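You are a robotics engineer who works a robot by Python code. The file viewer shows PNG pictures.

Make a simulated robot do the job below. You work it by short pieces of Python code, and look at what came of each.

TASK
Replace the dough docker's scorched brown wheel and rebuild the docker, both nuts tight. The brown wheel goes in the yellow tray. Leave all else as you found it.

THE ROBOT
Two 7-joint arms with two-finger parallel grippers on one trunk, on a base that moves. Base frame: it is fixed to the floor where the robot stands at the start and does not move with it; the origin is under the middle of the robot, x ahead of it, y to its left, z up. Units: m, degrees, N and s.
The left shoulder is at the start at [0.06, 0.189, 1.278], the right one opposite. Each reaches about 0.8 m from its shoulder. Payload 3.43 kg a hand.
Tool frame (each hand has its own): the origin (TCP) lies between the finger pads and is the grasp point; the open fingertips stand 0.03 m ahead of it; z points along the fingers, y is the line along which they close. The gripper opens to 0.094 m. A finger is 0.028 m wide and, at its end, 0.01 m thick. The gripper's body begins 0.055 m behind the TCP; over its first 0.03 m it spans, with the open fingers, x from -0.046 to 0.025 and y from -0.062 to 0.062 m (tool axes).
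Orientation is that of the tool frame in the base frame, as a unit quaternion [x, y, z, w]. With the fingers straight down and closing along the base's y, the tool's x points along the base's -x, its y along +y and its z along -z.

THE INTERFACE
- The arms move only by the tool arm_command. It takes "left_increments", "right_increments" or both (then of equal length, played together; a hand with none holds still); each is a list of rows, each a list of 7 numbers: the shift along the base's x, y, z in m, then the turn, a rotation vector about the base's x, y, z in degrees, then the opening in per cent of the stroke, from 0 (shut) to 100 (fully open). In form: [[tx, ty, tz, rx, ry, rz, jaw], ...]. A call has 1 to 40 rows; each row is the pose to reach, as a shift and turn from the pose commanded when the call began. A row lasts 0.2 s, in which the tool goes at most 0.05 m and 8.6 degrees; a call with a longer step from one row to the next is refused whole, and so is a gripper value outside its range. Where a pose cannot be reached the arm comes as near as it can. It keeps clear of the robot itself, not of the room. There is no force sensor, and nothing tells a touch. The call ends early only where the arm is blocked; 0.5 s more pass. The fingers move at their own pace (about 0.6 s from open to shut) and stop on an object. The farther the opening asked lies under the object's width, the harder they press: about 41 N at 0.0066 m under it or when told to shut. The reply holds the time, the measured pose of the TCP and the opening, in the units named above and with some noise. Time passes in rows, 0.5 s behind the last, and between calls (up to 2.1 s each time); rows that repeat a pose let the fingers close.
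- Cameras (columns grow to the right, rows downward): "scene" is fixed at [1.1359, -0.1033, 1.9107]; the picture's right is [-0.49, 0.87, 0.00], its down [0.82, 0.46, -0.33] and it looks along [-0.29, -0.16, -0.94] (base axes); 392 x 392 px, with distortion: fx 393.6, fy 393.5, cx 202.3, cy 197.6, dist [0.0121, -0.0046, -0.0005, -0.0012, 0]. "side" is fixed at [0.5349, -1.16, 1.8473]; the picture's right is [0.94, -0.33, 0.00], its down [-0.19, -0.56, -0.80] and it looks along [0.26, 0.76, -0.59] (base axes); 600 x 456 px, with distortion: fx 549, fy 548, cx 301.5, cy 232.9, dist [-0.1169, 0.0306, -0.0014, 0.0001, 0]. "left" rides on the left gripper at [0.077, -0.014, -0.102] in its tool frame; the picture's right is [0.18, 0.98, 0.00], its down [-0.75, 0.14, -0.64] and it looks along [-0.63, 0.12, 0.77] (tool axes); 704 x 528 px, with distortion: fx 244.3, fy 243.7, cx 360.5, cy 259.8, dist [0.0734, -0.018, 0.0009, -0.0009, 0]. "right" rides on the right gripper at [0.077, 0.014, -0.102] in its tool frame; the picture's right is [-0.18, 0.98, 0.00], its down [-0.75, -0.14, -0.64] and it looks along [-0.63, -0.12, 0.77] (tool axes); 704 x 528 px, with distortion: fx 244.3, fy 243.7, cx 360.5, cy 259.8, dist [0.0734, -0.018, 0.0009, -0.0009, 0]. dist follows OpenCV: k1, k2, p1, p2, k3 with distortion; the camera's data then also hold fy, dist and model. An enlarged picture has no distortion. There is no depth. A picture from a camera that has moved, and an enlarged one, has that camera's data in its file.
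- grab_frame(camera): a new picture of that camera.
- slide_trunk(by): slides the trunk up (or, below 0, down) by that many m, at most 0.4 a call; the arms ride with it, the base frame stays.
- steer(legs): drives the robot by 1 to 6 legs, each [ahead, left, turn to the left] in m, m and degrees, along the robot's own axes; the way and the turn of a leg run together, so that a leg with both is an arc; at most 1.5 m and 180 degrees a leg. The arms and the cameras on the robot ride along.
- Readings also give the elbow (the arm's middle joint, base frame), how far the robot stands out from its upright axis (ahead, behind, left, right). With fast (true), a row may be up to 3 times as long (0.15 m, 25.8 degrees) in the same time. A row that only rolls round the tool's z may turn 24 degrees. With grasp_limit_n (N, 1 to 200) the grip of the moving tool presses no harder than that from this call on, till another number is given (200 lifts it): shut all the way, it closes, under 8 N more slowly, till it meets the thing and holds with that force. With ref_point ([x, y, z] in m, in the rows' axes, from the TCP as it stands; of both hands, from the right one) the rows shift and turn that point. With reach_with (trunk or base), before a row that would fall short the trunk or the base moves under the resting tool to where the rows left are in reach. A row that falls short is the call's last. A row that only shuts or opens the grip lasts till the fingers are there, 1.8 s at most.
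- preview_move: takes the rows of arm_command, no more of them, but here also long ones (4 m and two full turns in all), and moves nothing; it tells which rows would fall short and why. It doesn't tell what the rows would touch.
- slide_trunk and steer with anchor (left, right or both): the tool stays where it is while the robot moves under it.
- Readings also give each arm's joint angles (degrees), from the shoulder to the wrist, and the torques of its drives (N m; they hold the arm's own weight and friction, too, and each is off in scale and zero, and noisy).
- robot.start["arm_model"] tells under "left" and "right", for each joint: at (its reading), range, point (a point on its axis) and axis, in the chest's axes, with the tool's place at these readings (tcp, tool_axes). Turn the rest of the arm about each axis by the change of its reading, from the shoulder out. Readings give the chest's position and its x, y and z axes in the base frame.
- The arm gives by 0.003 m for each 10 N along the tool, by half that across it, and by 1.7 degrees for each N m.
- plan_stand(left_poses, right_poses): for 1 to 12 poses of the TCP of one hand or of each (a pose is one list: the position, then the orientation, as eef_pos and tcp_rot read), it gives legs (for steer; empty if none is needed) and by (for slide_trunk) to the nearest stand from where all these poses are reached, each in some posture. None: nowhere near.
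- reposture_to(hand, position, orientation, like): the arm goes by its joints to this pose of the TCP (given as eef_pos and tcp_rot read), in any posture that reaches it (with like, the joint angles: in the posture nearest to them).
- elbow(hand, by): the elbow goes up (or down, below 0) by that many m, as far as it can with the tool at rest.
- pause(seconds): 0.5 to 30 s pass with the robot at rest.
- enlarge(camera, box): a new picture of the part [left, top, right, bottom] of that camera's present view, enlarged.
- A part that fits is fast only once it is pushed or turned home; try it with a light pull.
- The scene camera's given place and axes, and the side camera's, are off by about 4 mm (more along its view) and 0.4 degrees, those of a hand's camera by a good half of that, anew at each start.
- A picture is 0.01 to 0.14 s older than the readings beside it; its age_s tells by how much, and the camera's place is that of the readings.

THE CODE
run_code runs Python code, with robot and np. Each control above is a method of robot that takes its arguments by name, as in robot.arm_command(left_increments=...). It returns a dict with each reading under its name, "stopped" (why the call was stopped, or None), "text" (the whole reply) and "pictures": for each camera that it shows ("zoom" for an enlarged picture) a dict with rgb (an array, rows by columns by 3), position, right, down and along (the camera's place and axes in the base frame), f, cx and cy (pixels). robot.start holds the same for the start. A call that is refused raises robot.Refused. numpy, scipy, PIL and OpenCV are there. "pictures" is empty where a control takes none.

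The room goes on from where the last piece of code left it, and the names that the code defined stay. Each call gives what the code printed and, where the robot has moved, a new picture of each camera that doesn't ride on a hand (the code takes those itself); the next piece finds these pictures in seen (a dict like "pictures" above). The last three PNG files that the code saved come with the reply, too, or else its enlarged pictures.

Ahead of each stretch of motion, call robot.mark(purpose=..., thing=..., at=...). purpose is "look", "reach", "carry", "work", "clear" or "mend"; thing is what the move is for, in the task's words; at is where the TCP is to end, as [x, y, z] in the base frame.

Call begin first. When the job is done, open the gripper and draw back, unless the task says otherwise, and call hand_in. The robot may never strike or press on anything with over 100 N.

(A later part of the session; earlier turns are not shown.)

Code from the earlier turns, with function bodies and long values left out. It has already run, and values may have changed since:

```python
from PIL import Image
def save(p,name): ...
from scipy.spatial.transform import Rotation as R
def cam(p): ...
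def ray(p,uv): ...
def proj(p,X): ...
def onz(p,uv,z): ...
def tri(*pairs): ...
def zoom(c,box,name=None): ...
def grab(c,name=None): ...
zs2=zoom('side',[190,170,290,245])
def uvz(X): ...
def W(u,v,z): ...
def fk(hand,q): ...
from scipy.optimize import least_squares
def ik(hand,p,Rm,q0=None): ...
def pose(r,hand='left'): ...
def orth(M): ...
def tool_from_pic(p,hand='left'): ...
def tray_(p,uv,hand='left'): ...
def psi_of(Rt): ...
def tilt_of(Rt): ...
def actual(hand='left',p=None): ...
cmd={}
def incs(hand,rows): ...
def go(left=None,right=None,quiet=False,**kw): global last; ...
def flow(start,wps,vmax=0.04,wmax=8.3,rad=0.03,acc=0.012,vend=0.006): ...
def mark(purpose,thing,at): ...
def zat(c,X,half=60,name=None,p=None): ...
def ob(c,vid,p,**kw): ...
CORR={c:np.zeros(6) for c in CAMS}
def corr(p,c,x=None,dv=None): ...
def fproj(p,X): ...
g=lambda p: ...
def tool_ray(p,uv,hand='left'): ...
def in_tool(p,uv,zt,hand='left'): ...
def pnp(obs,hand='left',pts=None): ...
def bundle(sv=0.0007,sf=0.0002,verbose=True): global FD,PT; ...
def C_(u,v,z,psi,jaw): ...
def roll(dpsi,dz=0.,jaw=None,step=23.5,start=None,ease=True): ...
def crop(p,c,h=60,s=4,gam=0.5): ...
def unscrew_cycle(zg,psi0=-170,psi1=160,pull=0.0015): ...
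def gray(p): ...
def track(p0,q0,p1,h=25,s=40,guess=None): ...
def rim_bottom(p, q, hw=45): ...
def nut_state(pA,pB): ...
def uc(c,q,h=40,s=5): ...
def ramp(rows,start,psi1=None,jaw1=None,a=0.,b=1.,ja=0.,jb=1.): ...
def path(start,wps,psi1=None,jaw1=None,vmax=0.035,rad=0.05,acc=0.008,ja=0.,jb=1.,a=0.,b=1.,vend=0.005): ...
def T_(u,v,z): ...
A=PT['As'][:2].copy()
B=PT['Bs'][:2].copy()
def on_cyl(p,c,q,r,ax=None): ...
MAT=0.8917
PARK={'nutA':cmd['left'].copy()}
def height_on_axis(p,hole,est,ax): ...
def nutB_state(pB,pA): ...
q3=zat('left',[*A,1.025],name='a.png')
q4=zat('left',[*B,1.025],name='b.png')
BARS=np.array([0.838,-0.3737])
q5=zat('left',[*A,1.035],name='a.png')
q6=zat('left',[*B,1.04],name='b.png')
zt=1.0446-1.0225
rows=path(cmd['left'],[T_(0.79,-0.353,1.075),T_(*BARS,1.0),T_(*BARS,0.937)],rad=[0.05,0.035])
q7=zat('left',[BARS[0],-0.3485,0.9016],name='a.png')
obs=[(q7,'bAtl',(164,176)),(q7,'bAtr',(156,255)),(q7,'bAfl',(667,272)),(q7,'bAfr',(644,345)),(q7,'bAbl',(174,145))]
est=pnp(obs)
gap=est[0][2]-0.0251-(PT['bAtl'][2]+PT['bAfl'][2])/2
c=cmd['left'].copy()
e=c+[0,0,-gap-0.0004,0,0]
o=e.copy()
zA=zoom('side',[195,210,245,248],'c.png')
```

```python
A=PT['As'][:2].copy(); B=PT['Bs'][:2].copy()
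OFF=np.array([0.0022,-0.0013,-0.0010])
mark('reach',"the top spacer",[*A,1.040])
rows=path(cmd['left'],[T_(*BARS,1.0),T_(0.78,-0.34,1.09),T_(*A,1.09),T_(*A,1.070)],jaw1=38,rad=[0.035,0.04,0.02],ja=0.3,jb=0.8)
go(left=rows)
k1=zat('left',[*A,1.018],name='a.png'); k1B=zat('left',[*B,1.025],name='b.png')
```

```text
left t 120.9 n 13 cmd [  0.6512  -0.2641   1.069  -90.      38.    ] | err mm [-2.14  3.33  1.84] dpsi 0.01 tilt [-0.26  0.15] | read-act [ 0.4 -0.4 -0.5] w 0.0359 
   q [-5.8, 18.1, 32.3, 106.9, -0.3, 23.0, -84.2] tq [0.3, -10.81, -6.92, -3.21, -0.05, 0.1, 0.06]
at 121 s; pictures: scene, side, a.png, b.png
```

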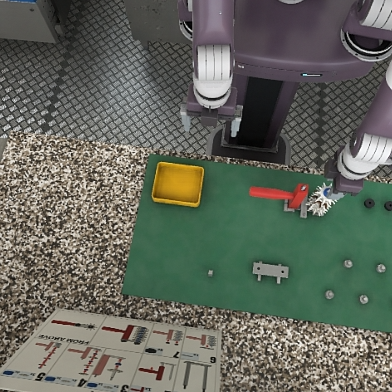

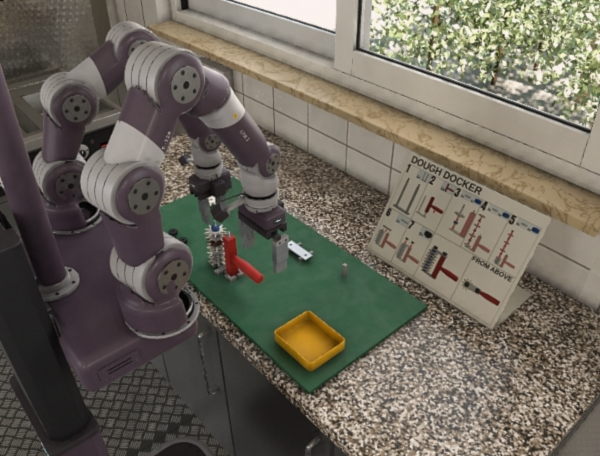

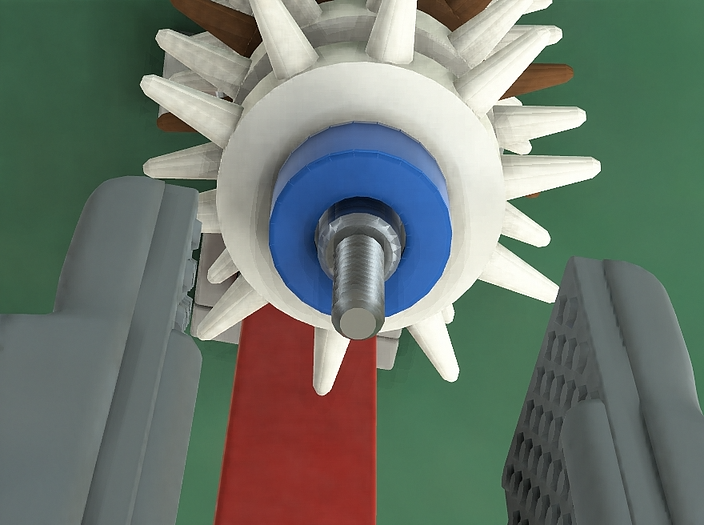

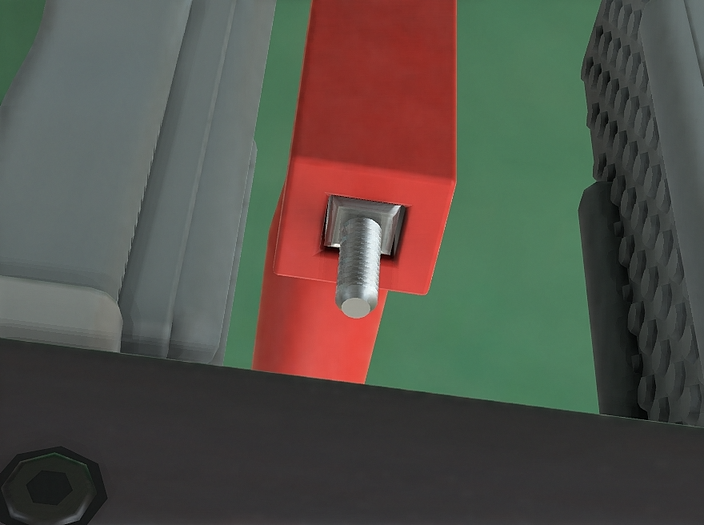

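```python
def world_ray(p,q,est,hand='left'):
    _,Rr=tool_from_pic(p,hand); Rr=R.from_euler('z',np.radians(est[1]-psi_of(Rr))).as_matrix()@Rr
    o,v=tool_ray(p,q,hand); return uvz(W(*est[0])+Rr@o),uvz(Rr@v)
def side_ray(p,q,c='side'):
    o,v=ray(corr(p,c),q); return uvz(o),uvz(v)
def fit_circle(rays,x0,fix=None):
    def f(x):
        res=[]
        for o,v in rays:
            X=o+v*(x[2]-o[2])/v[2]; res.append((np.linalg.norm(X[:2]-x[:2])-x[3])*1000)
        return np.r_[res,(x-x0)*(np.array([1,1,1,1]) if fix is None else np.array(fix))]
    s=least_squares(f,np.array(x0,float),x_scale=1e-3); return s.x,round(float(np.sqrt(np.mean(s.fun[:-4]**2))),2)
obs=[(k1,'As',(357.5,322)),(k1B,'Bs',(356,308))]
est=pnp(obs); print(est,'cmd-true',cmd['left'][:3]-est[0])
for p,n,q in obs: ob('left',11,p,**{n:q})
print('side check',proj(corr(zA,'side'),W(*PT['As'])),proj(corr(zA,'side'),W(*PT['Bs'])))
sh=np.array([237,130])-proj(corr(zA,'side'),W(*PT['As']))[0]
hr=lambda qs:[world_ray(k1,q,est) for q in qs]; sr=lambda qs:[side_ray(zA,np.array(q)-sh) for q in qs]
print('spacer top',fit_circle(hr([(269,225),(451,240),(365,150),(299,173),(428,181),(300,298),(425,297)])+sr([(193,205),(294,200),(244,231),(215,225),(278,222),(210,181),(280,180)]),[*A,1.016,0.011]))
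print('spacer hole',fit_circle(hr([(315,232),(406,238),(362,197),(330,206),(392,208)]),[*A,1.0165,0.0055],[1,1,1e4,1]))
print('hub top',fit_circle(hr([(216,190),(504,210),(355,61),(262,93),(460,97),(260,293),(450,302),(390,331)])+sr([(165,234),(329,228),(246,279),(190,266),(305,262),(182,205),(318,205)]),[*A,1.008,0.0175]))
tips=[(147,168),(596,166),(146,82),(558,34),(198,335),(322,391),(452,377)]
for q in tips:
    o,v=world_ray(k1,q,est); X=o+v*(1.0042-o[2])/v[2]; d=X[:2]-A; print(q,round(np.linalg.norm(d),4),round(np.degrees(np.arctan2(d[1],d[0])),1))
```

```text
(array([ 0.6494, -0.262 ,  1.0711]), np.float64(-90.04799884562385), array([-0.2521,  0.1598]), 0.48913063965352277) cmd-true [ 0.0018 -0.0021 -0.0021]
side check [[237.7394 129.0621]] [[402.144 255.804]]
spacer top (array([ 0.649 , -0.2624,  1.0158,  0.0109]), 0.3)
spacer hole (array([ 0.649 , -0.2621,  1.0165,  0.0054]), 0.05)
hub top (array([ 0.649 , -0.2619,  1.0076,  0.0178]), 0.34)
(147, 168) 0.0266 -178.2
(596, 166) 0.0294 19.3
(146, 82) 0.0294 160.4
(558, 34) 0.0308 52.3
(198, 335) 0.0291 -127.6
(322, 391) 0.0286 -89.9
(452, 377) 0.0287 -53.4
at 121 s; pictures: none, as the robot has not moved
```

```python
OFF=np.array([0.0019,-0.0015,-0.0013])
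t=C_(*A,1.040,-90,38); rows=flow(cmd['left'],[t],vmax=0.012); t0=t.copy(); t0[4]=0
go(left=rows+[t,t0])
k2=zat('left',[*A,1.022],name='a.png'); k2B=zat('left',[*B,1.025],name='b.png'); s1=zoom('side',[195,210,245,248],'c.png')
```

```text
left t 122.4 n 5 cmd [  0.6509  -0.2643   1.0387 -90.       0.    ] | err mm [-3.83  1.67  0.75] dpsi -0.04 tilt [0.11 0.28] | read-act [1.4 0.7 0.8] w 0.0206 
   q [-6.1, 22.0, 34.8, 105.3, -0.8, 17.7, -83.5] tq [0.48, -11.57, -6.66, -2.65, 0.01, 0.16, 0.04]
at 122 s; pictures: scene, side, a.png, b.png, c.png
```

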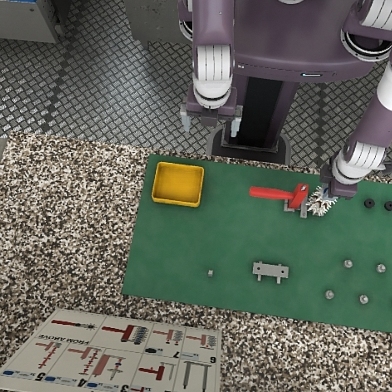

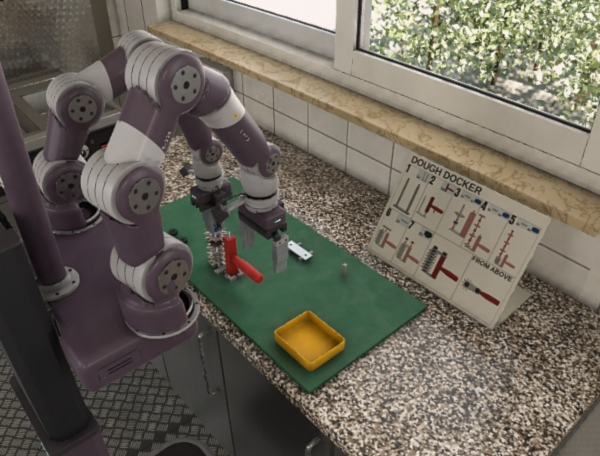

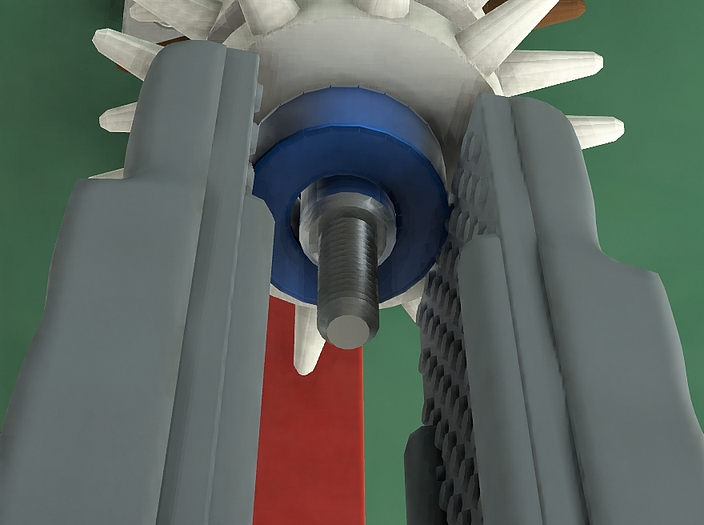

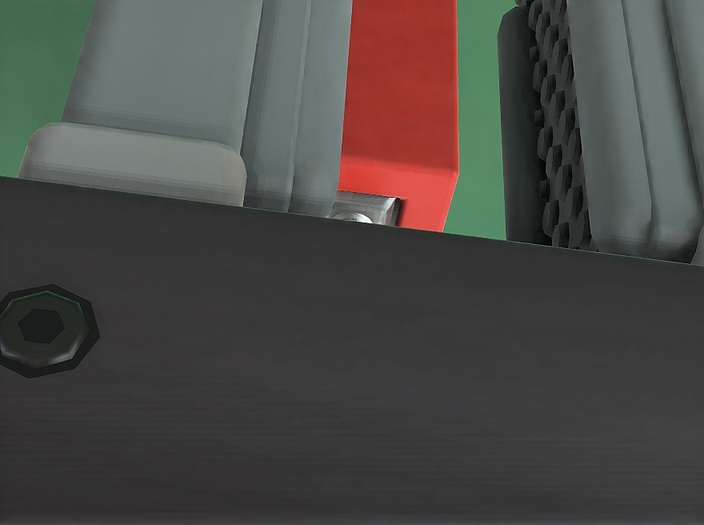

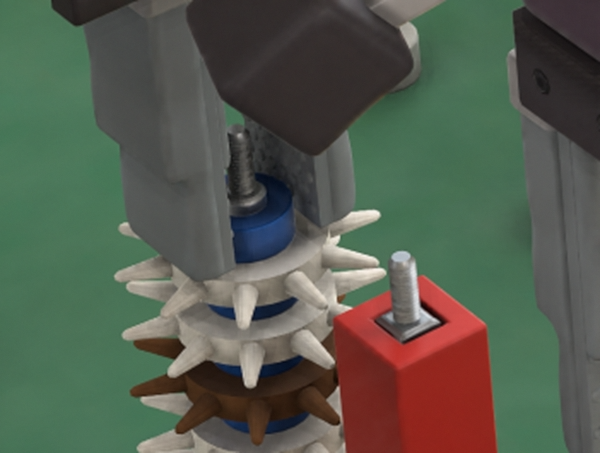

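```python
obs=[(k2,'As',(348.5,332))]
est=pnp(obs); print(est,'cmd-true',cmd['left'][:3]-est[0])
def lift_and_carry(dest,zc,zclear,thing,press=0.0006,off=None):
    """straight up off the axle, over to dest, down to the TCP height zc"""
    mark('carry',thing,[*dest,zc]); c=cmd['left'].copy()
    top=zclear+0.02
    rows=path(c,[[c[0],c[1],top+OFF[2]],T_(*dest,top),T_(*dest,zc+0.003)],rad=[0.02,0.06],acc=0.006,vend=0.003)
    e=C_(*dest,zc-press,c[3],c[4]); return rows+[(rows[-1]+e)/2,e]
SP=[np.array([0.70,-0.035]),np.array([0.70,-0.085]),np.array([0.70,-0.135])]
OFF=np.array([0.0022,-0.0015,-0.0008])
rows=lift_and_carry(SP[0],MAT+0.032,1.076,'the top spacer')
print(np.array(rows)[:,:3])
go(left=rows); PARK['s1']=cmd['left'].copy()
k3=zat('left',[*SP[0],MAT+0.008],name='a.png'); k3f=grab('left','b.png')
```

```text
(array([ 0.6486, -0.2631,  1.04  ]), np.float64(-90.03920298105747), array([0.1069, 0.2826]), 0.12593216219317394) cmd-true [ 0.0023 -0.0012 -0.0013]
[[ 0.6509 -0.2643  1.0443]
 [ 0.6509 -0.2643  1.0553]
 [ 0.6509 -0.2643  1.0718]
 [ 0.6524 -0.2578  1.0916]
 [ 0.6582 -0.2318  1.0952]
 [ 0.6653 -0.2003  1.0952]
 [ 0.6726 -0.1678  1.0952]
 [ 0.68   -0.1353  1.0952]
 [ 0.6873 -0.1028  1.0952]
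 [ 0.6945 -0.0706  1.0918]
 [ 0.7003 -0.0451  1.0724]
 [ 0.7022 -0.0366  1.0406]
 [ 0.7022 -0.0365  1.0083]
 [ 0.7022 -0.0365  0.981 ]
 [ 0.7022 -0.0365  0.959 ]
 [ 0.7022 -0.0365  0.9426]
 [ 0.7022 -0.0365  0.9315]
 [ 0.7022 -0.0365  0.9259]
 [ 0.7022 -0.0365  0.9241]
 [ 0.7022 -0.0365  0.9223]]
left t 126.6 n 20 cmd [  0.7022  -0.0365   0.9223 -90.       0.    ] | err mm [-3.02  2.99  2.31] dpsi 0.06 tilt [-0.12  0.05] | read-act [-0.5  0.8  0.6] w 0.0206 
   q [27.1, 53.8, 28.7, 74.9, -0.3, 22.6, -117.0] tq [0.15, -14.25, -6.18, -2.72, -0.01, -0.07, 0.03]
at 127 s; pictures: scene, side, a.png, b.png
```

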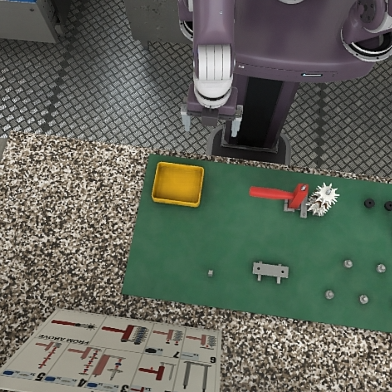

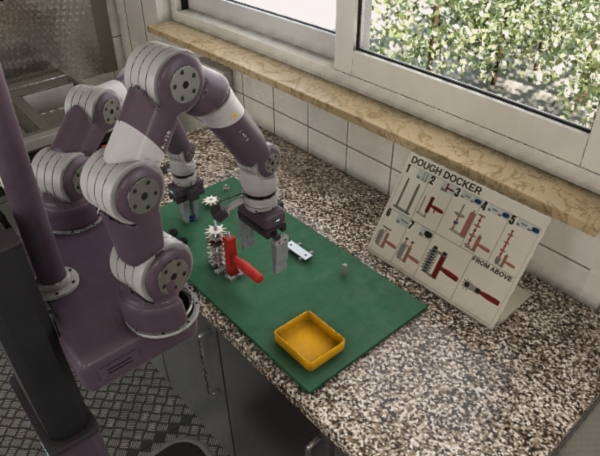

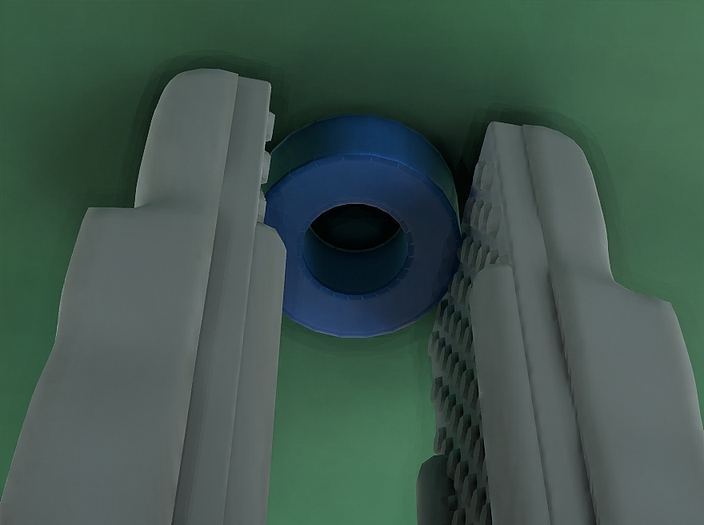

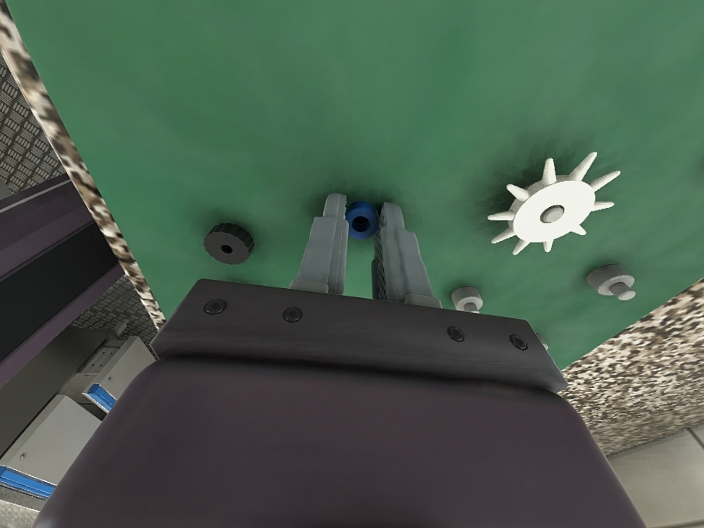

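```python
s1=zoom('side',[190,208,250,253],'a.png'); s2=zoom('scene',[285,165,350,230],'b.png'); k4=zoom('left',[470,140,640,268],'c.png')
```

```text
at 127 s; pictures: a.png, b.png, c.png
```

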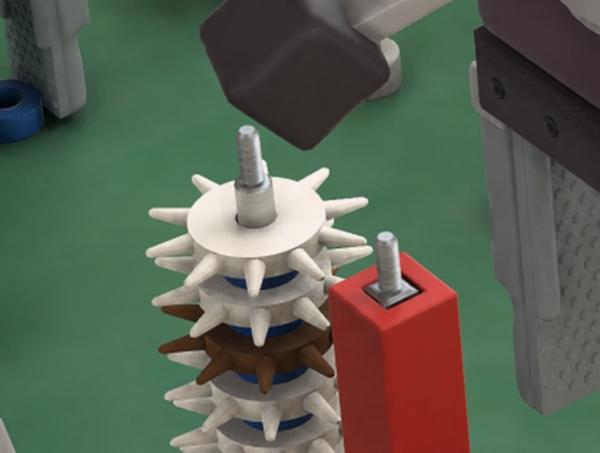

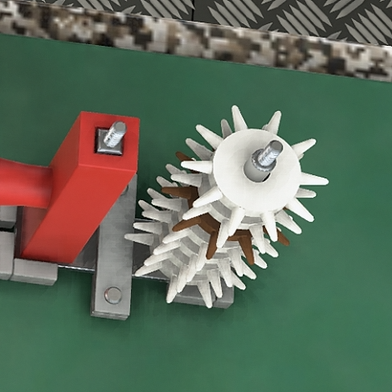

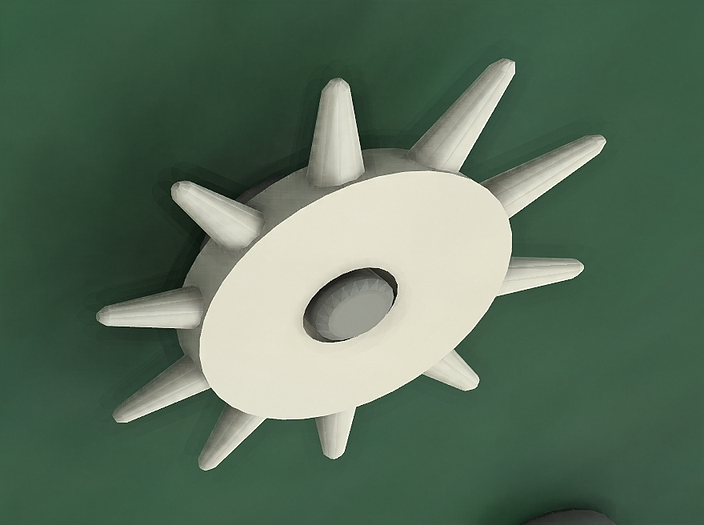

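```python
k5=zoom('left',[410,255,530,345],'a.png')
X,e=tri((corr(k4,'left'),(354,312)),(corr(zs2,'side'),(127,177))); print('new peg top',uvz(X),e); NW=uvz(X)
for q in [(99,317),(176,187),(337,82),(511,63),(603,142),(581,267),(475,385),(334,455),(205,466),(116,417)]:
    d=uvz(onz(corr(k4,'left'),q,0.9075))[:2]-NW[:2]; print(q,round(np.linalg.norm(d),4),round(np.degrees(np.arctan2(d[1],d[0])),1))
rays=[side_ray(k4,q,'left') for q in [(200,343),(512,232),(420,171),(295,419),(250,248),(330,190),(460,340),(385,396),(225,398)]]
print('hub',fit_circle(rays+[side_ray(zs2,q) for q in [(93,180),(162,178),(128,160),(128,199)]],[*NW[:2],0.9115,0.0178],[1,1,1,1e4]))
mark('clear',"the top spacer",[*SP[0],0.96])
o=cmd['left'].copy(); o[4]=38
go(left=[o],quiet=True)
s1_rest=zat('left',[*SP[0],MAT+0.008],name='c.png')
mark('reach',"the top white wheel",[*A,1.028])
def back_to_axle(zh,jaw,psi=-90):
    c=cmd['left'].copy()
    return path(c,[[c[0],c[1],1.092],T_(*A,1.092),T_(*A,zh)],jaw1=jaw,psi1=psi,rad=[0.08,0.02],ja=0.25,jb=0.8)
OFF=np.array([0.0021,-0.0015,-0.0013])
go(left=back_to_axle(1.062,74))
w1=zat('left',[*A,1.012],half=66,name='b.png')
```

```text
new peg top [ 0.7951 -0.0037  0.9115] [0.0004173528474145289, 0.0004173528474144113]
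(99, 317) 0.0306 -163.8
(176, 187) 0.0309 161.6
(337, 82) 0.0307 126.8
(511, 63) 0.03 91.2
(603, 142) 0.0295 55.3
(581, 267) 0.0289 19.7
(475, 385) 0.0287 -17.6
(334, 455) 0.0284 -55.3
(205, 466) 0.0288 -92.3
(116, 417) 0.0297 -129.0
hub (array([ 0.795 , -0.0034,  0.91  ,  0.0178]), 0.55)
left t 131.3 n 15 cmd [  0.6511  -0.2643   1.0607 -90.      74.    ] | err mm [-2.6   0.88  1.53] dpsi 0.18 tilt [-0.    0.06] | read-act [-0.7  1.3 -0.4] w 0.0694 
   q [-6.1, 18.5, 34.2, 105.9, -0.2, 21.5, -83.9] tq [0.43, -11.73, -7.02, -2.91, -0.01, 0.01, 0.03]
at 131 s; pictures: scene, side, a.png, c.png, b.png
```

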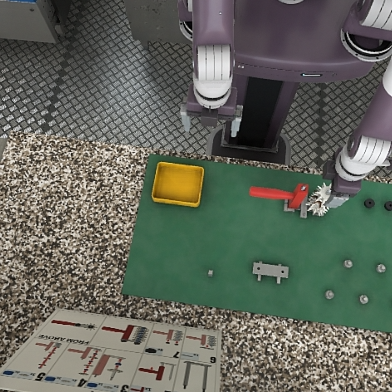

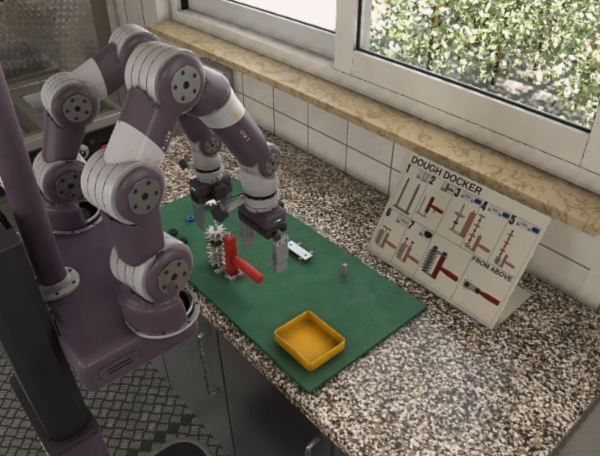

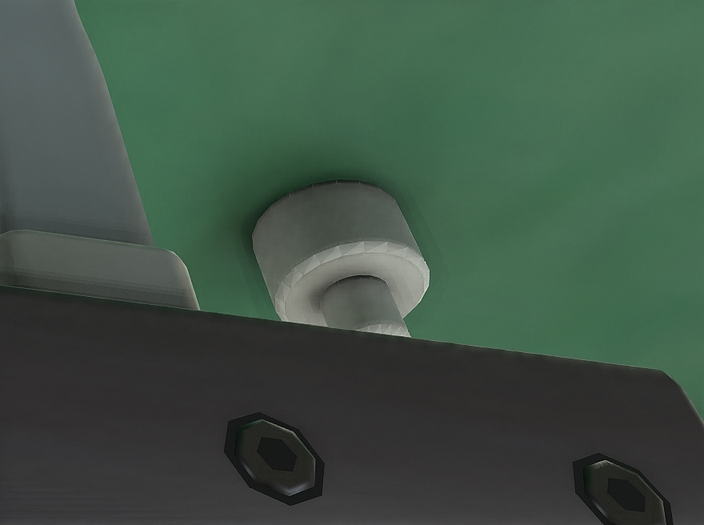

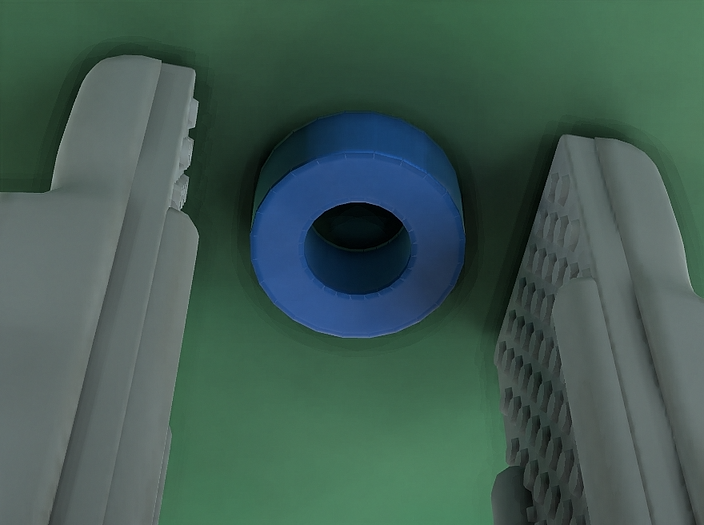

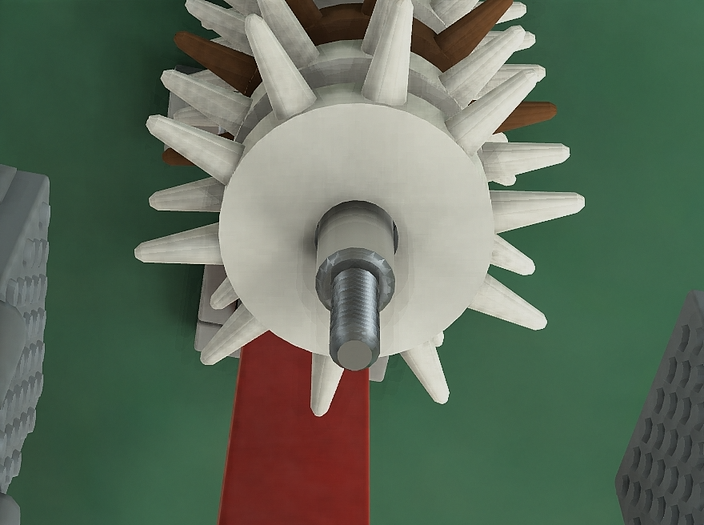

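```python
w1B=zat('left',[*B,1.025],name='b.png')
qB,m=track(k1B,(356,300),w1B,24,guess=np.array([352,295]),s=60); qB=qB+[0,8]
obs=[(w1,'As',(354.5,355)),(w1B,'Bs',qB)]
est=pnp(obs); print(qB,m,est,'cmd-true',cmd['left'][:3]-est[0])
def azimuths(p,est,qs,z,ctr=None,hand='left'):
    P=[]
    for q in qs:
        o,v=world_ray(p,q,est,hand); P.append((o+v*(z-o[2])/v[2])[:2])
    P=np.array(P); s=least_squares(lambda x:(np.linalg.norm(P-x[:2],axis=1)-x[2])*1000,[*P.mean(0),0.03],x_scale=1e-3)
    d=P-s.x[:2]; az=np.degrees(np.arctan2(d[:,1],d[:,0])); dev=(az-18+18)%36-18
    print('centre',s.x[:2],'r',s.x[2].round(4),'turn from square',dev.round(1),'mean',dev.mean().round(2)); return s.x[:2],dev.mean()
ctr,dv=azimuths(w1,est,[(136,254),(149,122),(252,17),(541,70),(584,201),(545,324),(443,401),(319,414),(204,361)],1.004)
assert abs(dv)<4 and est[3]<1.5
OFF=np.array([0.0023,-0.0012,-0.0012])
t=C_(*A,1.028,-90+dv,74); rows=flow(cmd['left'],[t],vmax=0.012); t0=t.copy(); t0[4]=0
go(left=rows+[t,t0],grasp_limit_n=20)
w2=zat('left',[*A,1.012],half=75,name='a.png'); s1=zoom('side',[190,208,250,253],'c.png')
```

```text
[349.1284 320.2349] 0.9177966713905334 (array([ 0.6491, -0.2631,  1.0622]), np.float64(-89.9124232211049), array([0.0029, 0.0632]), 0.6460350741690302) cmd-true [ 0.002  -0.0012 -0.0015]
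centre [ 0.6491 -0.2619] r 0.0298 turn from square [ 0.2  0.4  0.  -0.5 -0.1 -0.3 -0.7 -0.2 -0.2] mean -0.14
left t 133.9 n 6 cmd [  0.6513  -0.264    1.0268 -90.1425   0.    ] | err mm [-1.58  1.16  0.02] dpsi 0.33 tilt [0.16 0.16] | read-act [-1.6  0.8  1. ] w 0.0565 
   q [-5.9, 23.4, 36.6, 103.3, -0.4, 16.5, -83.8] tq [1.11, -11.27, -6.52, -2.76, -0.01, -0.11, 0.02]
at 134 s; pictures: scene, side, b.png, a.png, c.png
```

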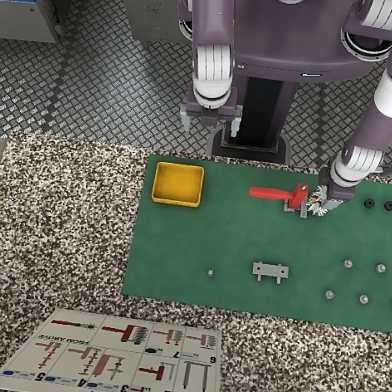

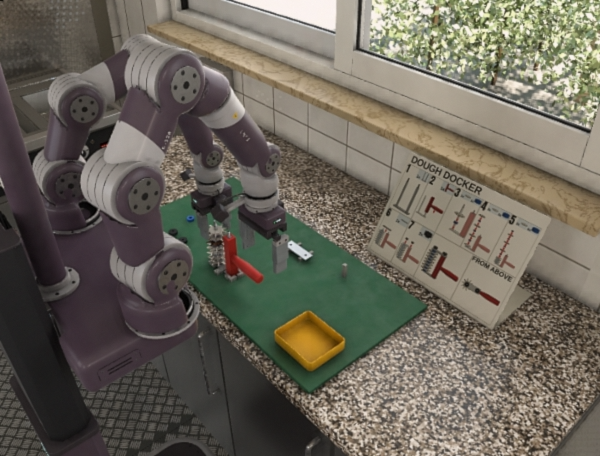

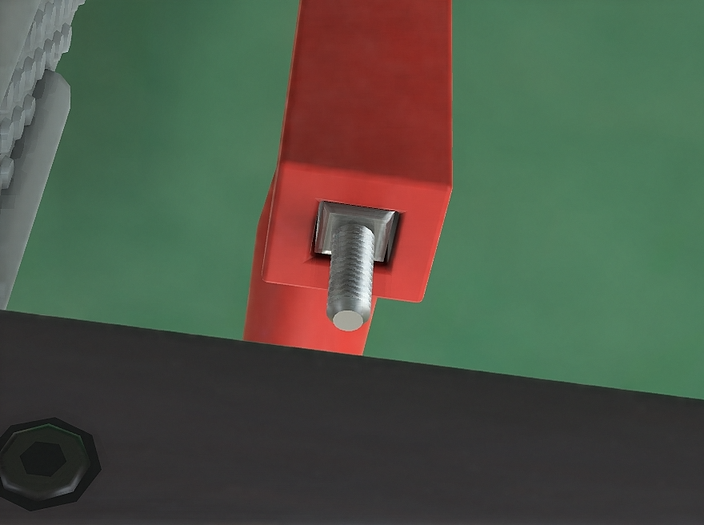

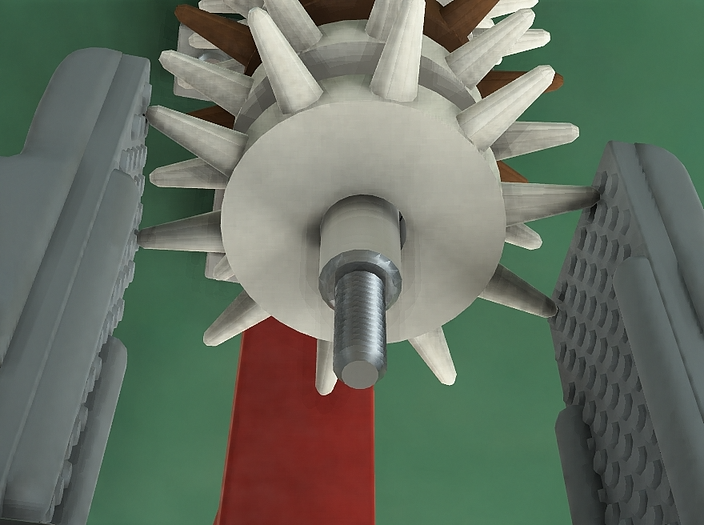

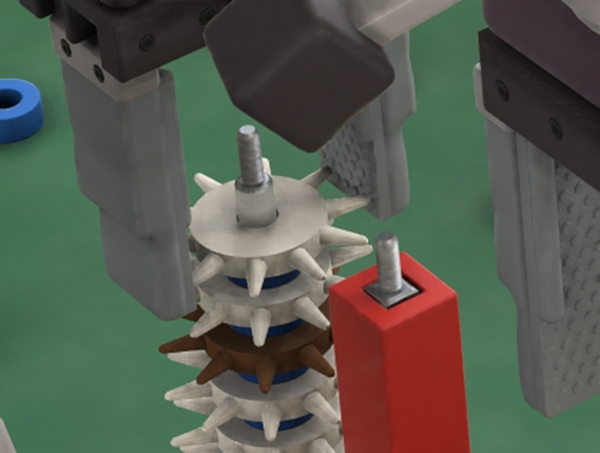

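```python
est=pnp([(w2,'As',(360.5,375))]); print(est,'cmd-true',cmd['left'][:3]-est[0])
P2=PT['p2'][:2].copy(); P1=PT['p1'][:2].copy()
mark('carry','the top white wheel',[*P2,0.931]); c=cmd['left'].copy()
rows=path(c,[[c[0],c[1],1.085],T_(*P2,1.085),T_(*P2,0.985)],psi1=-90,rad=[0.018,0.06],acc=0.006,vend=0.003)
go(left=rows)
w3=zat('left',[*P2,0.935],half=75,name='a.png'); w3f=grab('left','b.png')
```

```text
(array([ 0.6495, -0.2634,  1.0273]), np.float64(-89.8143701616187), array([0.1623, 0.1631]), 0.05253774217122794) cmd-true [ 0.0018 -0.0006 -0.0005]
left t 138.2 n 16 cmd [  0.7966  -0.0905   0.9838 -90.       0.    ] | err mm [-2.71  2.02 -0.41] dpsi 0.07 tilt [-0.1  -0.01] | read-act [0.2 1.  1.2] w 0.0565 
   q [16.4, 56.4, 20.0, 64.1, -0.1, 39.4, -106.5] tq [0.41, -18.14, -8.71, -4.27, 0.07, -0.05, 0.02]
at 138 s; pictures: scene, side, a.png, b.png
```

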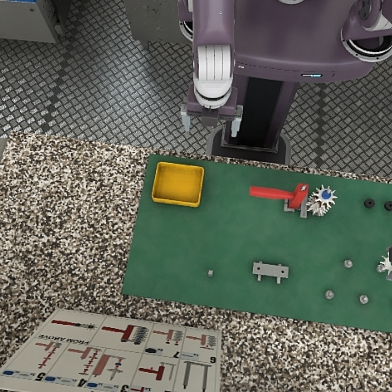

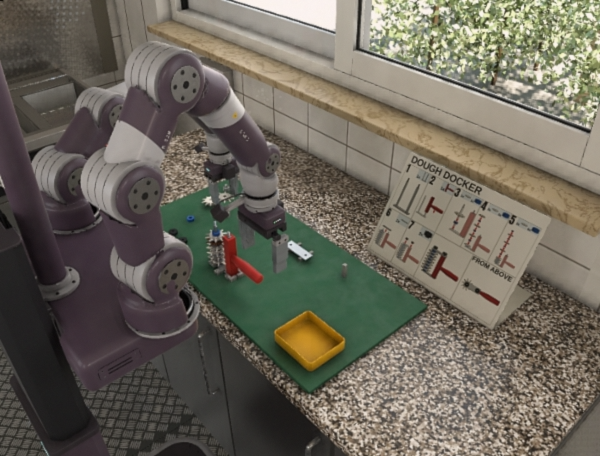

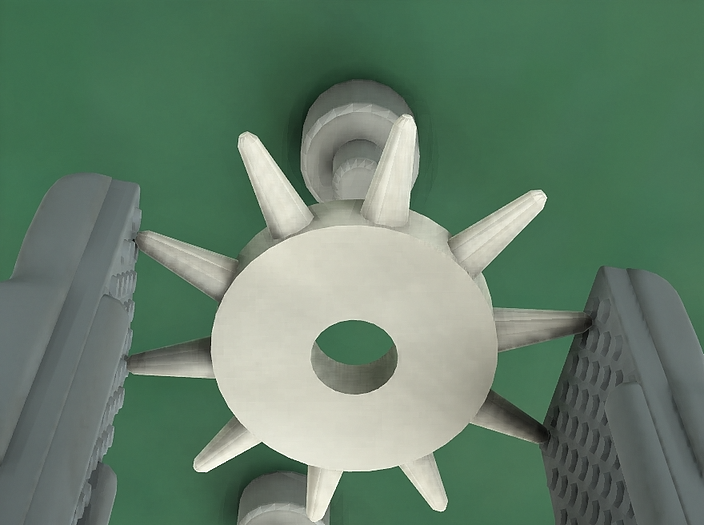

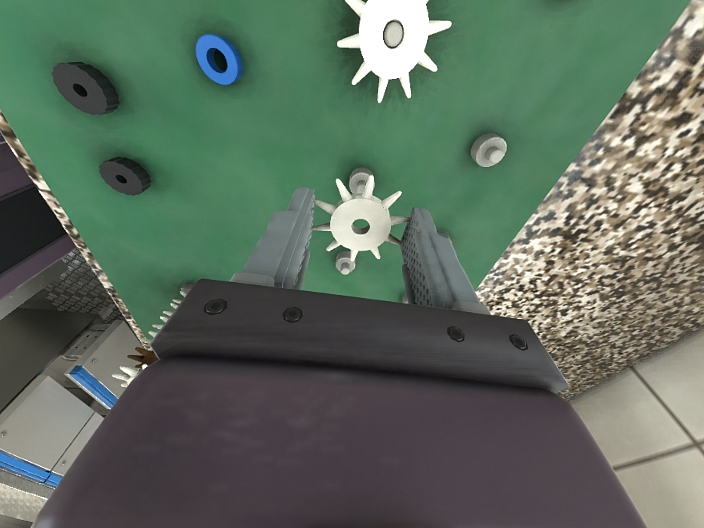

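```python
w4=zoom('left',[300,160,420,250]); w5=zoom('left',[290,210,410,300]); w6=zoom('left',[330,0,450,90]); w7=zoom('left',[430,105,550,195])
def tile(items,name,h=50,s=4,gam=0.8):
    ims=[]
    for p,X in items:
        q=proj(corr(p,'left'),W(*X))[0] if len(X)==3 else X; q=(int(q[0]),int(q[1])); print('centre',q)
        im=np.ascontiguousarray(crop(p,q,h,s,gam))
        for k in range(0,2*h*s,10*s):
            im[0:6,k]=[255,0,0]; im[k,0:6]=[255,0,0]
        ims.append(im)
    Image.fromarray(np.hstack(ims)).save(name)
tile([(w4,PT['p2']),(w5,PT['p1']),(w6,NW)],'a.png'); tile([(w7,[0.8787,-0.050,0.912]),(w4,[*P2,0.9655])],'b.png')
```

```text
centre (359, 187)
centre (320, 368)
centre (376, 195)
centre (390, 310)
centre (358, 415)
at 138 s; pictures: a.png, b.png
```

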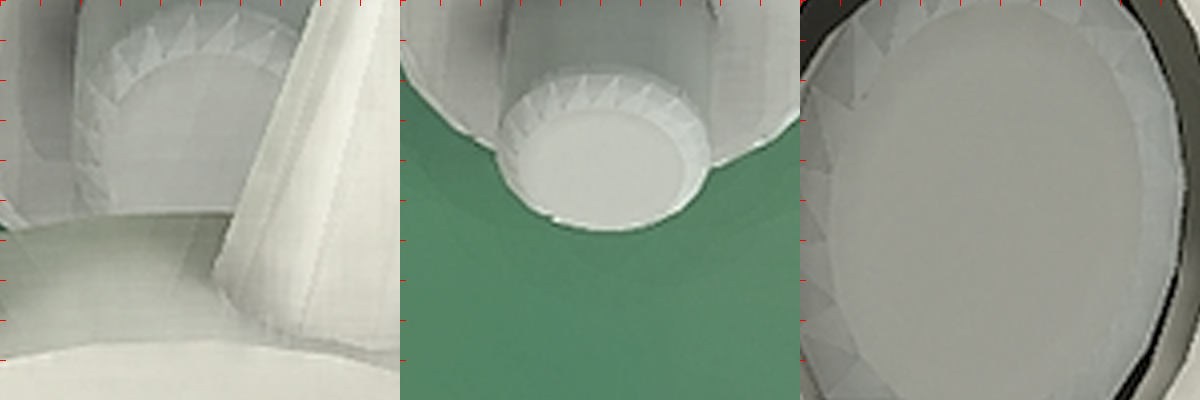

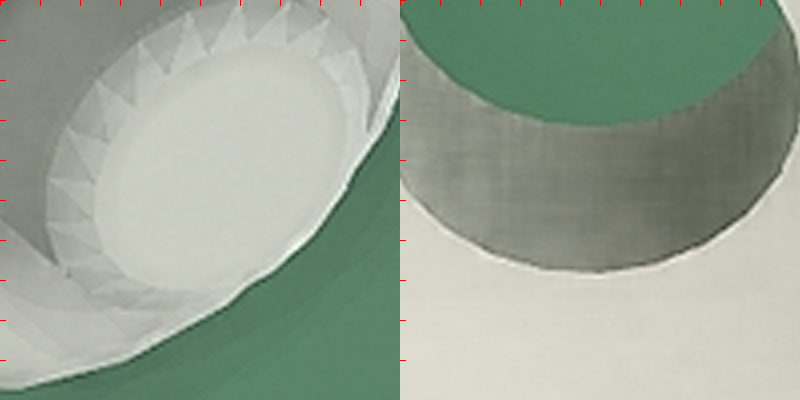

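```python
obs=[(w4,'p2',uc((359,187),(203,152),50,4)),(w5,'p1',uc((320,368),(201,168),50,4)),(w6,'nw',uc((376,195),(186,208),50,4)),(w7,'p5',uc((390,310),(220,167),50,4))]
for p,n,q in obs: ob('left',12,p,**{n:q})
ob('left',13,k4,nw=(354,312)); ob('side',20,zs2,nw=(127,177),p5=(309,154))
bundle(verbose=False); print({k:PT[k] for k in ('As','Bs','p1','p2','nw','p5','bAtl')},CORR['left']*1000)
est=pnp(obs); print(est,'cmd-true',cmd['left'][:3]-est[0])
def ring_in_tool(p,qs,r,z0,hand='left',wz=1):
    return fit_circle([tool_ray(p,q,hand) for q in qs],[0,0,z0,r],[1,1,wz,1e5])
print('hub',ring_in_tool(w3,[(211,340),(497,355),(355,225),(350,471),(250,263),(457,264),(250,432),(455,438)],0.0178,0.0193))
print('hole',ring_in_tool(w3,[(311,357),(398,357),(355,320),(354,394)],0.0054,0.0193,wz=1e5))
print('tips',ring_in_tool(w3,[(243,135),(407,117),(543,194),(443,508),(315,519),(196,467)],0.0296,0.0233))
def part_world(est,xt,p,hand='left'):
    _,Rr=tool_from_pic(p,hand); Rr=R.from_euler('z',np.radians(est[1]-psi_of(Rr))).as_matrix()@Rr
    return est[0]+uvz(Rr@np.array(xt))
```

```text
{'As': array([ 0.6488, -0.2627,  1.0346]), 'Bs': array([ 0.6488, -0.3244,  1.0348]), 'p1': array([ 0.7943, -0.1734,  0.9114]), 'p2': array([ 0.7945, -0.0885,  0.9119]), 'nw': array([ 0.7952, -0.0041,  0.9111]), 'p5': array([ 0.8796, -0.0494,  0.9116]), 'bAtl': array([ 0.8184, -0.3441,  0.9011])} [-0.3836  0.1375  0.1795 -0.4628 -0.6564 -2.5798]
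(array([ 0.7942, -0.0886,  0.9838]), np.float64(-89.92844987965076), array([-0.0952, -0.0149]), 0.061079699401016985) cmd-true [ 0.0024 -0.0018  0.    ]
hub (array([ 0.0007, -0.0002,  0.0204,  0.0178]), 0.11)
hole (array([ 0.0014, -0.0003,  0.0193,  0.0054]), 0.05)
tips (array([ 0.0008, -0.0001,  0.0237,  0.0296]), 0.11)
at 138 s; pictures: none, as the robot has not moved
```

```python
Xw=part_world(est,[0.0008,-0.0002,0.028],w3); d=PT['p2'][:2]-Xw[:2]; print(Xw,d)
c=cmd['left'].copy(); e=c+[d[0],d[1],0.9017-Xw[2]-0.0005,0,0]
rows=flow(c,[np.r_[e[:2],c[2]-0.015,c[3:]],e],vmax=0.012,acc=0.003,vend=0.002,rad=0.005)
go(left=rows); PARK['w7']=cmd['left'].copy()
w8=zat('left',[*P2,0.91],half=75,name='a.png'); s1=zoom('side',[205,185,255,223],'b.png')
```

```text
[ 0.794  -0.0878  0.9558] [ 0.0005 -0.0007]
left t 140.1 n 8 cmd [  0.7971  -0.0911   0.9292 -90.       0.    ] | err mm [-2.37  1.03  1.58] dpsi 0.14 tilt [-0.1   0.07] | read-act [0.1 1.5 0.7] w 0.0565 
   q [16.2, 64.9, 19.9, 58.6, -0.2, 36.6, -106.2] tq [0.02, -15.4, -7.13, -3.79, 0.15, 0.03, 0.02]
at 140 s; pictures: scene, side, a.png, b.png
```

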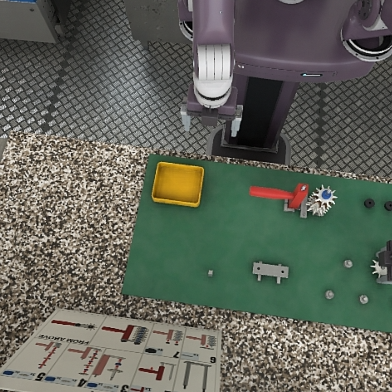

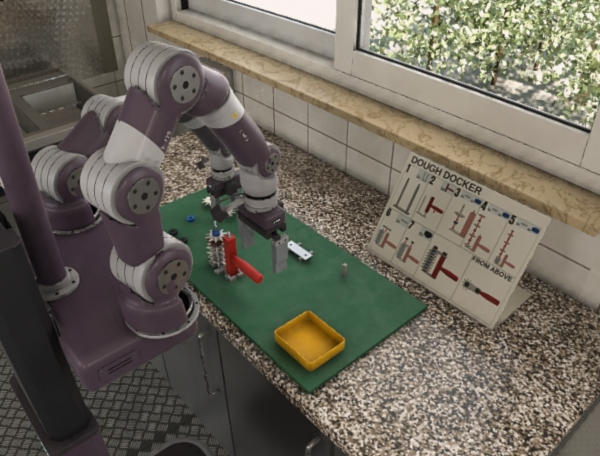

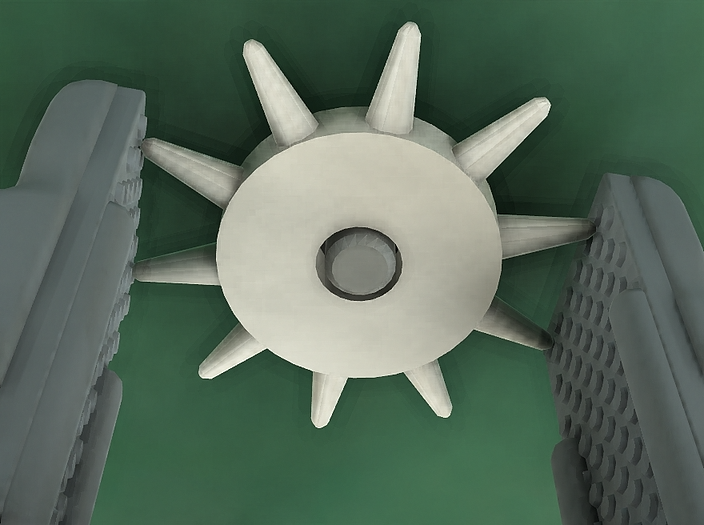

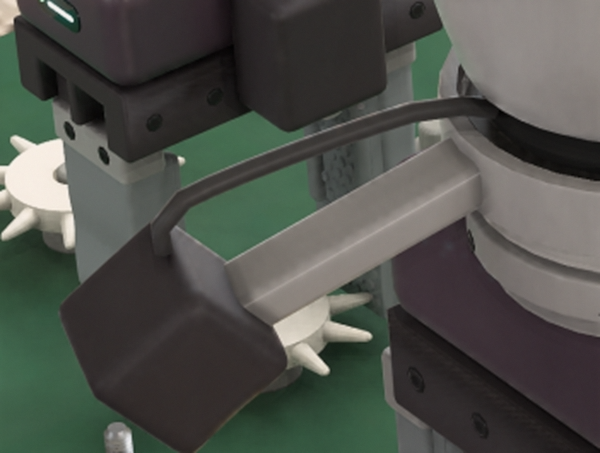

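```python
mark('clear',"the top white wheel",[*P2,0.96])
zA2=zoom('side',[195,210,245,248],'c.png')
o=cmd['left'].copy(); o[4]=72
go(left=[o],quiet=True)
w7_rest=zat('left',[*P2,0.91],half=75)
A=PT['As'][:2].copy(); B=PT['Bs'][:2].copy(); OFF=np.array([0.0021,-0.0012,-0.0012])
mark('reach',"the second spacer",[*A,1.024])
c=cmd['left'].copy()
go(left=path(c,[[c[0],c[1],1.088],T_(*A,1.088),T_(*A,1.062)],jaw1=38,rad=[0.08,0.02],ja=0.4,jb=0.8))
k6=zat('left',[*A,1.008],name='a.png'); k6B=zat('left',[*B,1.025],name='b.png')
```

```text
left t 144.6 n 14 cmd [  0.6509  -0.2639   1.0608 -90.      38.    ] | err mm [-0.51  0.35  1.5 ] dpsi 0.21 tilt [0.18 0.33] | read-act [-1.   1.3  0.3] w 0.036 
   q [-6.2, 17.8, 35.3, 104.9, -0.8, 21.8, -83.2] tq [0.62, -11.43, -7.0, -3.11, 0.03, 0.04, -0.03]
at 145 s; pictures: scene, side, c.png, a.png, b.png
```

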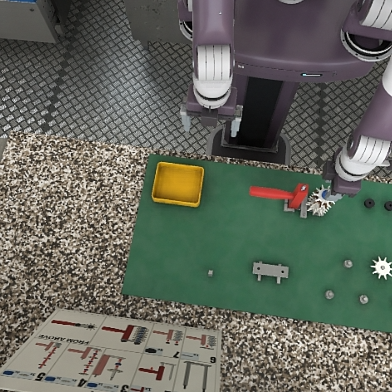

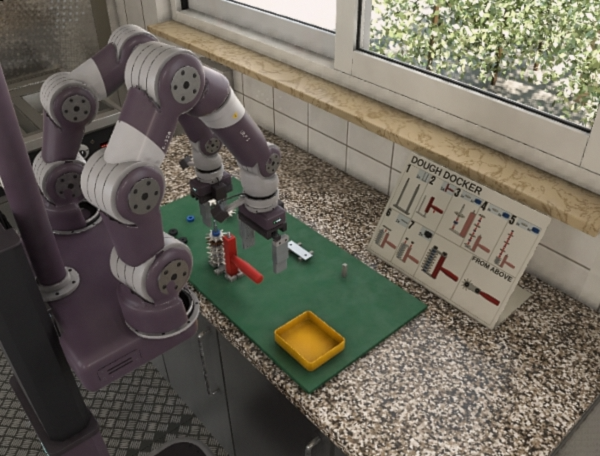

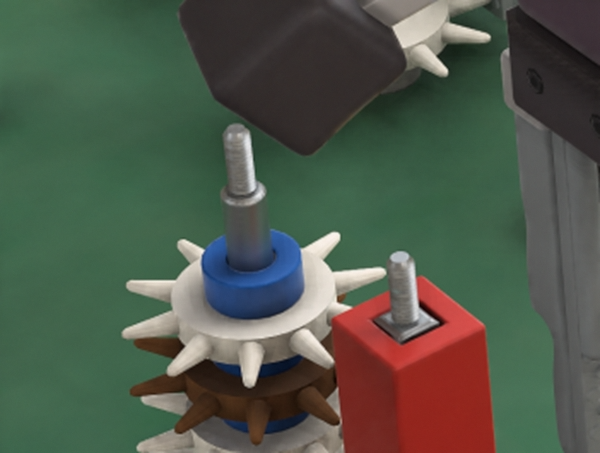

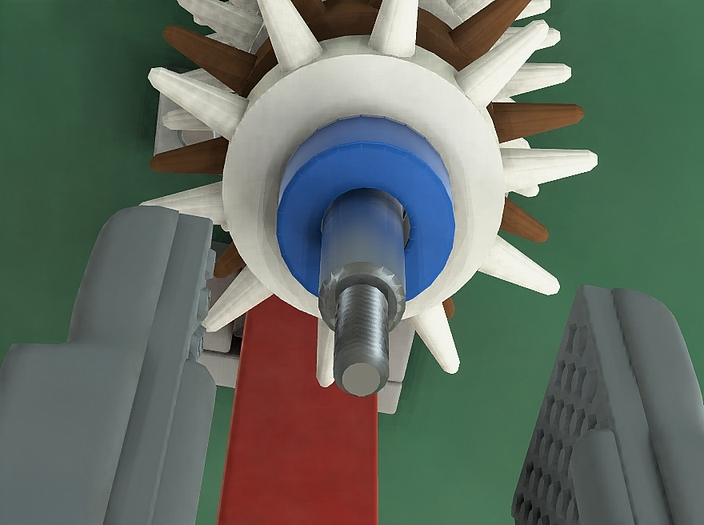

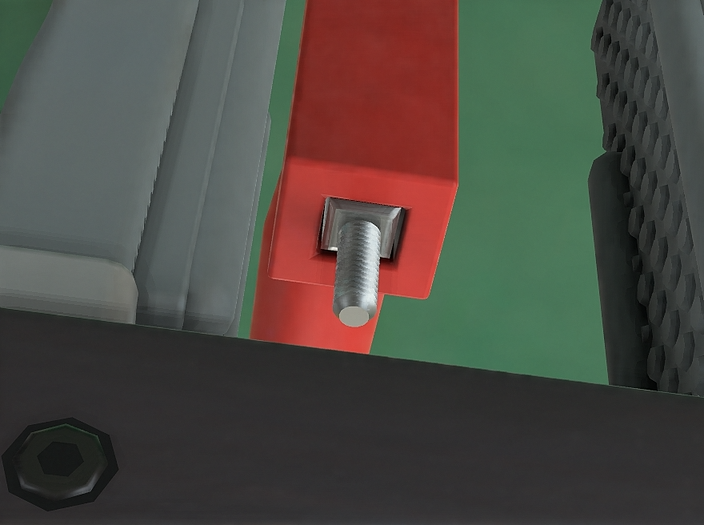

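```python
obs=[(k6,'As',(361,379)),(k6B,'Bs',(354,316))]
est=pnp(obs); print(est,'cmd-true',cmd['left'][:3]-est[0])
for p,n,q in obs: ob('left',14,p,**{n:q})
print('spacer top',fit_circle([world_ray(k6,q,est) for q in [(276,218),(455,228),(368,143),(305,164),(430,170),(300,280),(432,286)]],[*A,0.9995,0.011],[1,1,1,1e5]))
OFF=np.array([0.0020,-0.0011,-0.0010])
t=C_(*A,1.0237,-90,38); rows=flow(cmd['left'],[t],vmax=0.012); t0=t.copy(); t0[4]=0
r=go(left=rows+[t,t0],grasp_limit_n=30)
k7=zat('left',[*A,1.010],name='a.png'); s1=zoom('side',[195,210,245,248],'c.png')
assert 0.0195<r['left_grip_width']<0.0225
OFF=np.array([0.0024,-0.0018,-0.0008])
go(left=lift_and_carry(SP[1],MAT+0.0318,1.068,'the second spacer')); PARK['s2']=cmd['left'].copy()
k8=zat('left',[*SP[1],MAT+0.008],name='b.png')
```

```text
(array([ 0.6502, -0.2632,  1.0626]), np.float64(-89.76248070956228), array([0.1763, 0.3138]), 0.2545349260064887) cmd-true [ 0.0008 -0.0007 -0.0018]
spacer top (array([ 0.6494, -0.2628,  0.9985,  0.011 ]), 0.17)
left t 146.9 n 6 cmd [  0.6508  -0.2638   1.0227 -90.       0.    ] | err mm [-2.52  1.56  1.01] dpsi 0.19 tilt [-0.3   0.24] | read-act [0.4 1.  0.2] w 0.0212 
   q [-5.8, 23.6, 37.9, 102.0, -0.8, 16.8, -83.6] tq [0.73, -11.83, -7.09, -2.72, -0.1, 0.02, 0.05]
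left t 150.7 n 18 cmd [  0.7024  -0.0868   0.9221 -90.       0.    ] | err mm [-4.06  1.86  0.35] dpsi 0.10 tilt [-0.05  0.25] | read-act [2.6 2.2 1.9] w 0.0212 
   q [20.6, 50.0, 33.2, 77.6, -0.5, 19.2, -110.3] tq [0.45, -14.12, -7.03, -3.19, -0.01, -0.13, 0.0]
at 151 s; pictures: scene, side, a.png, c.png, b.png
```

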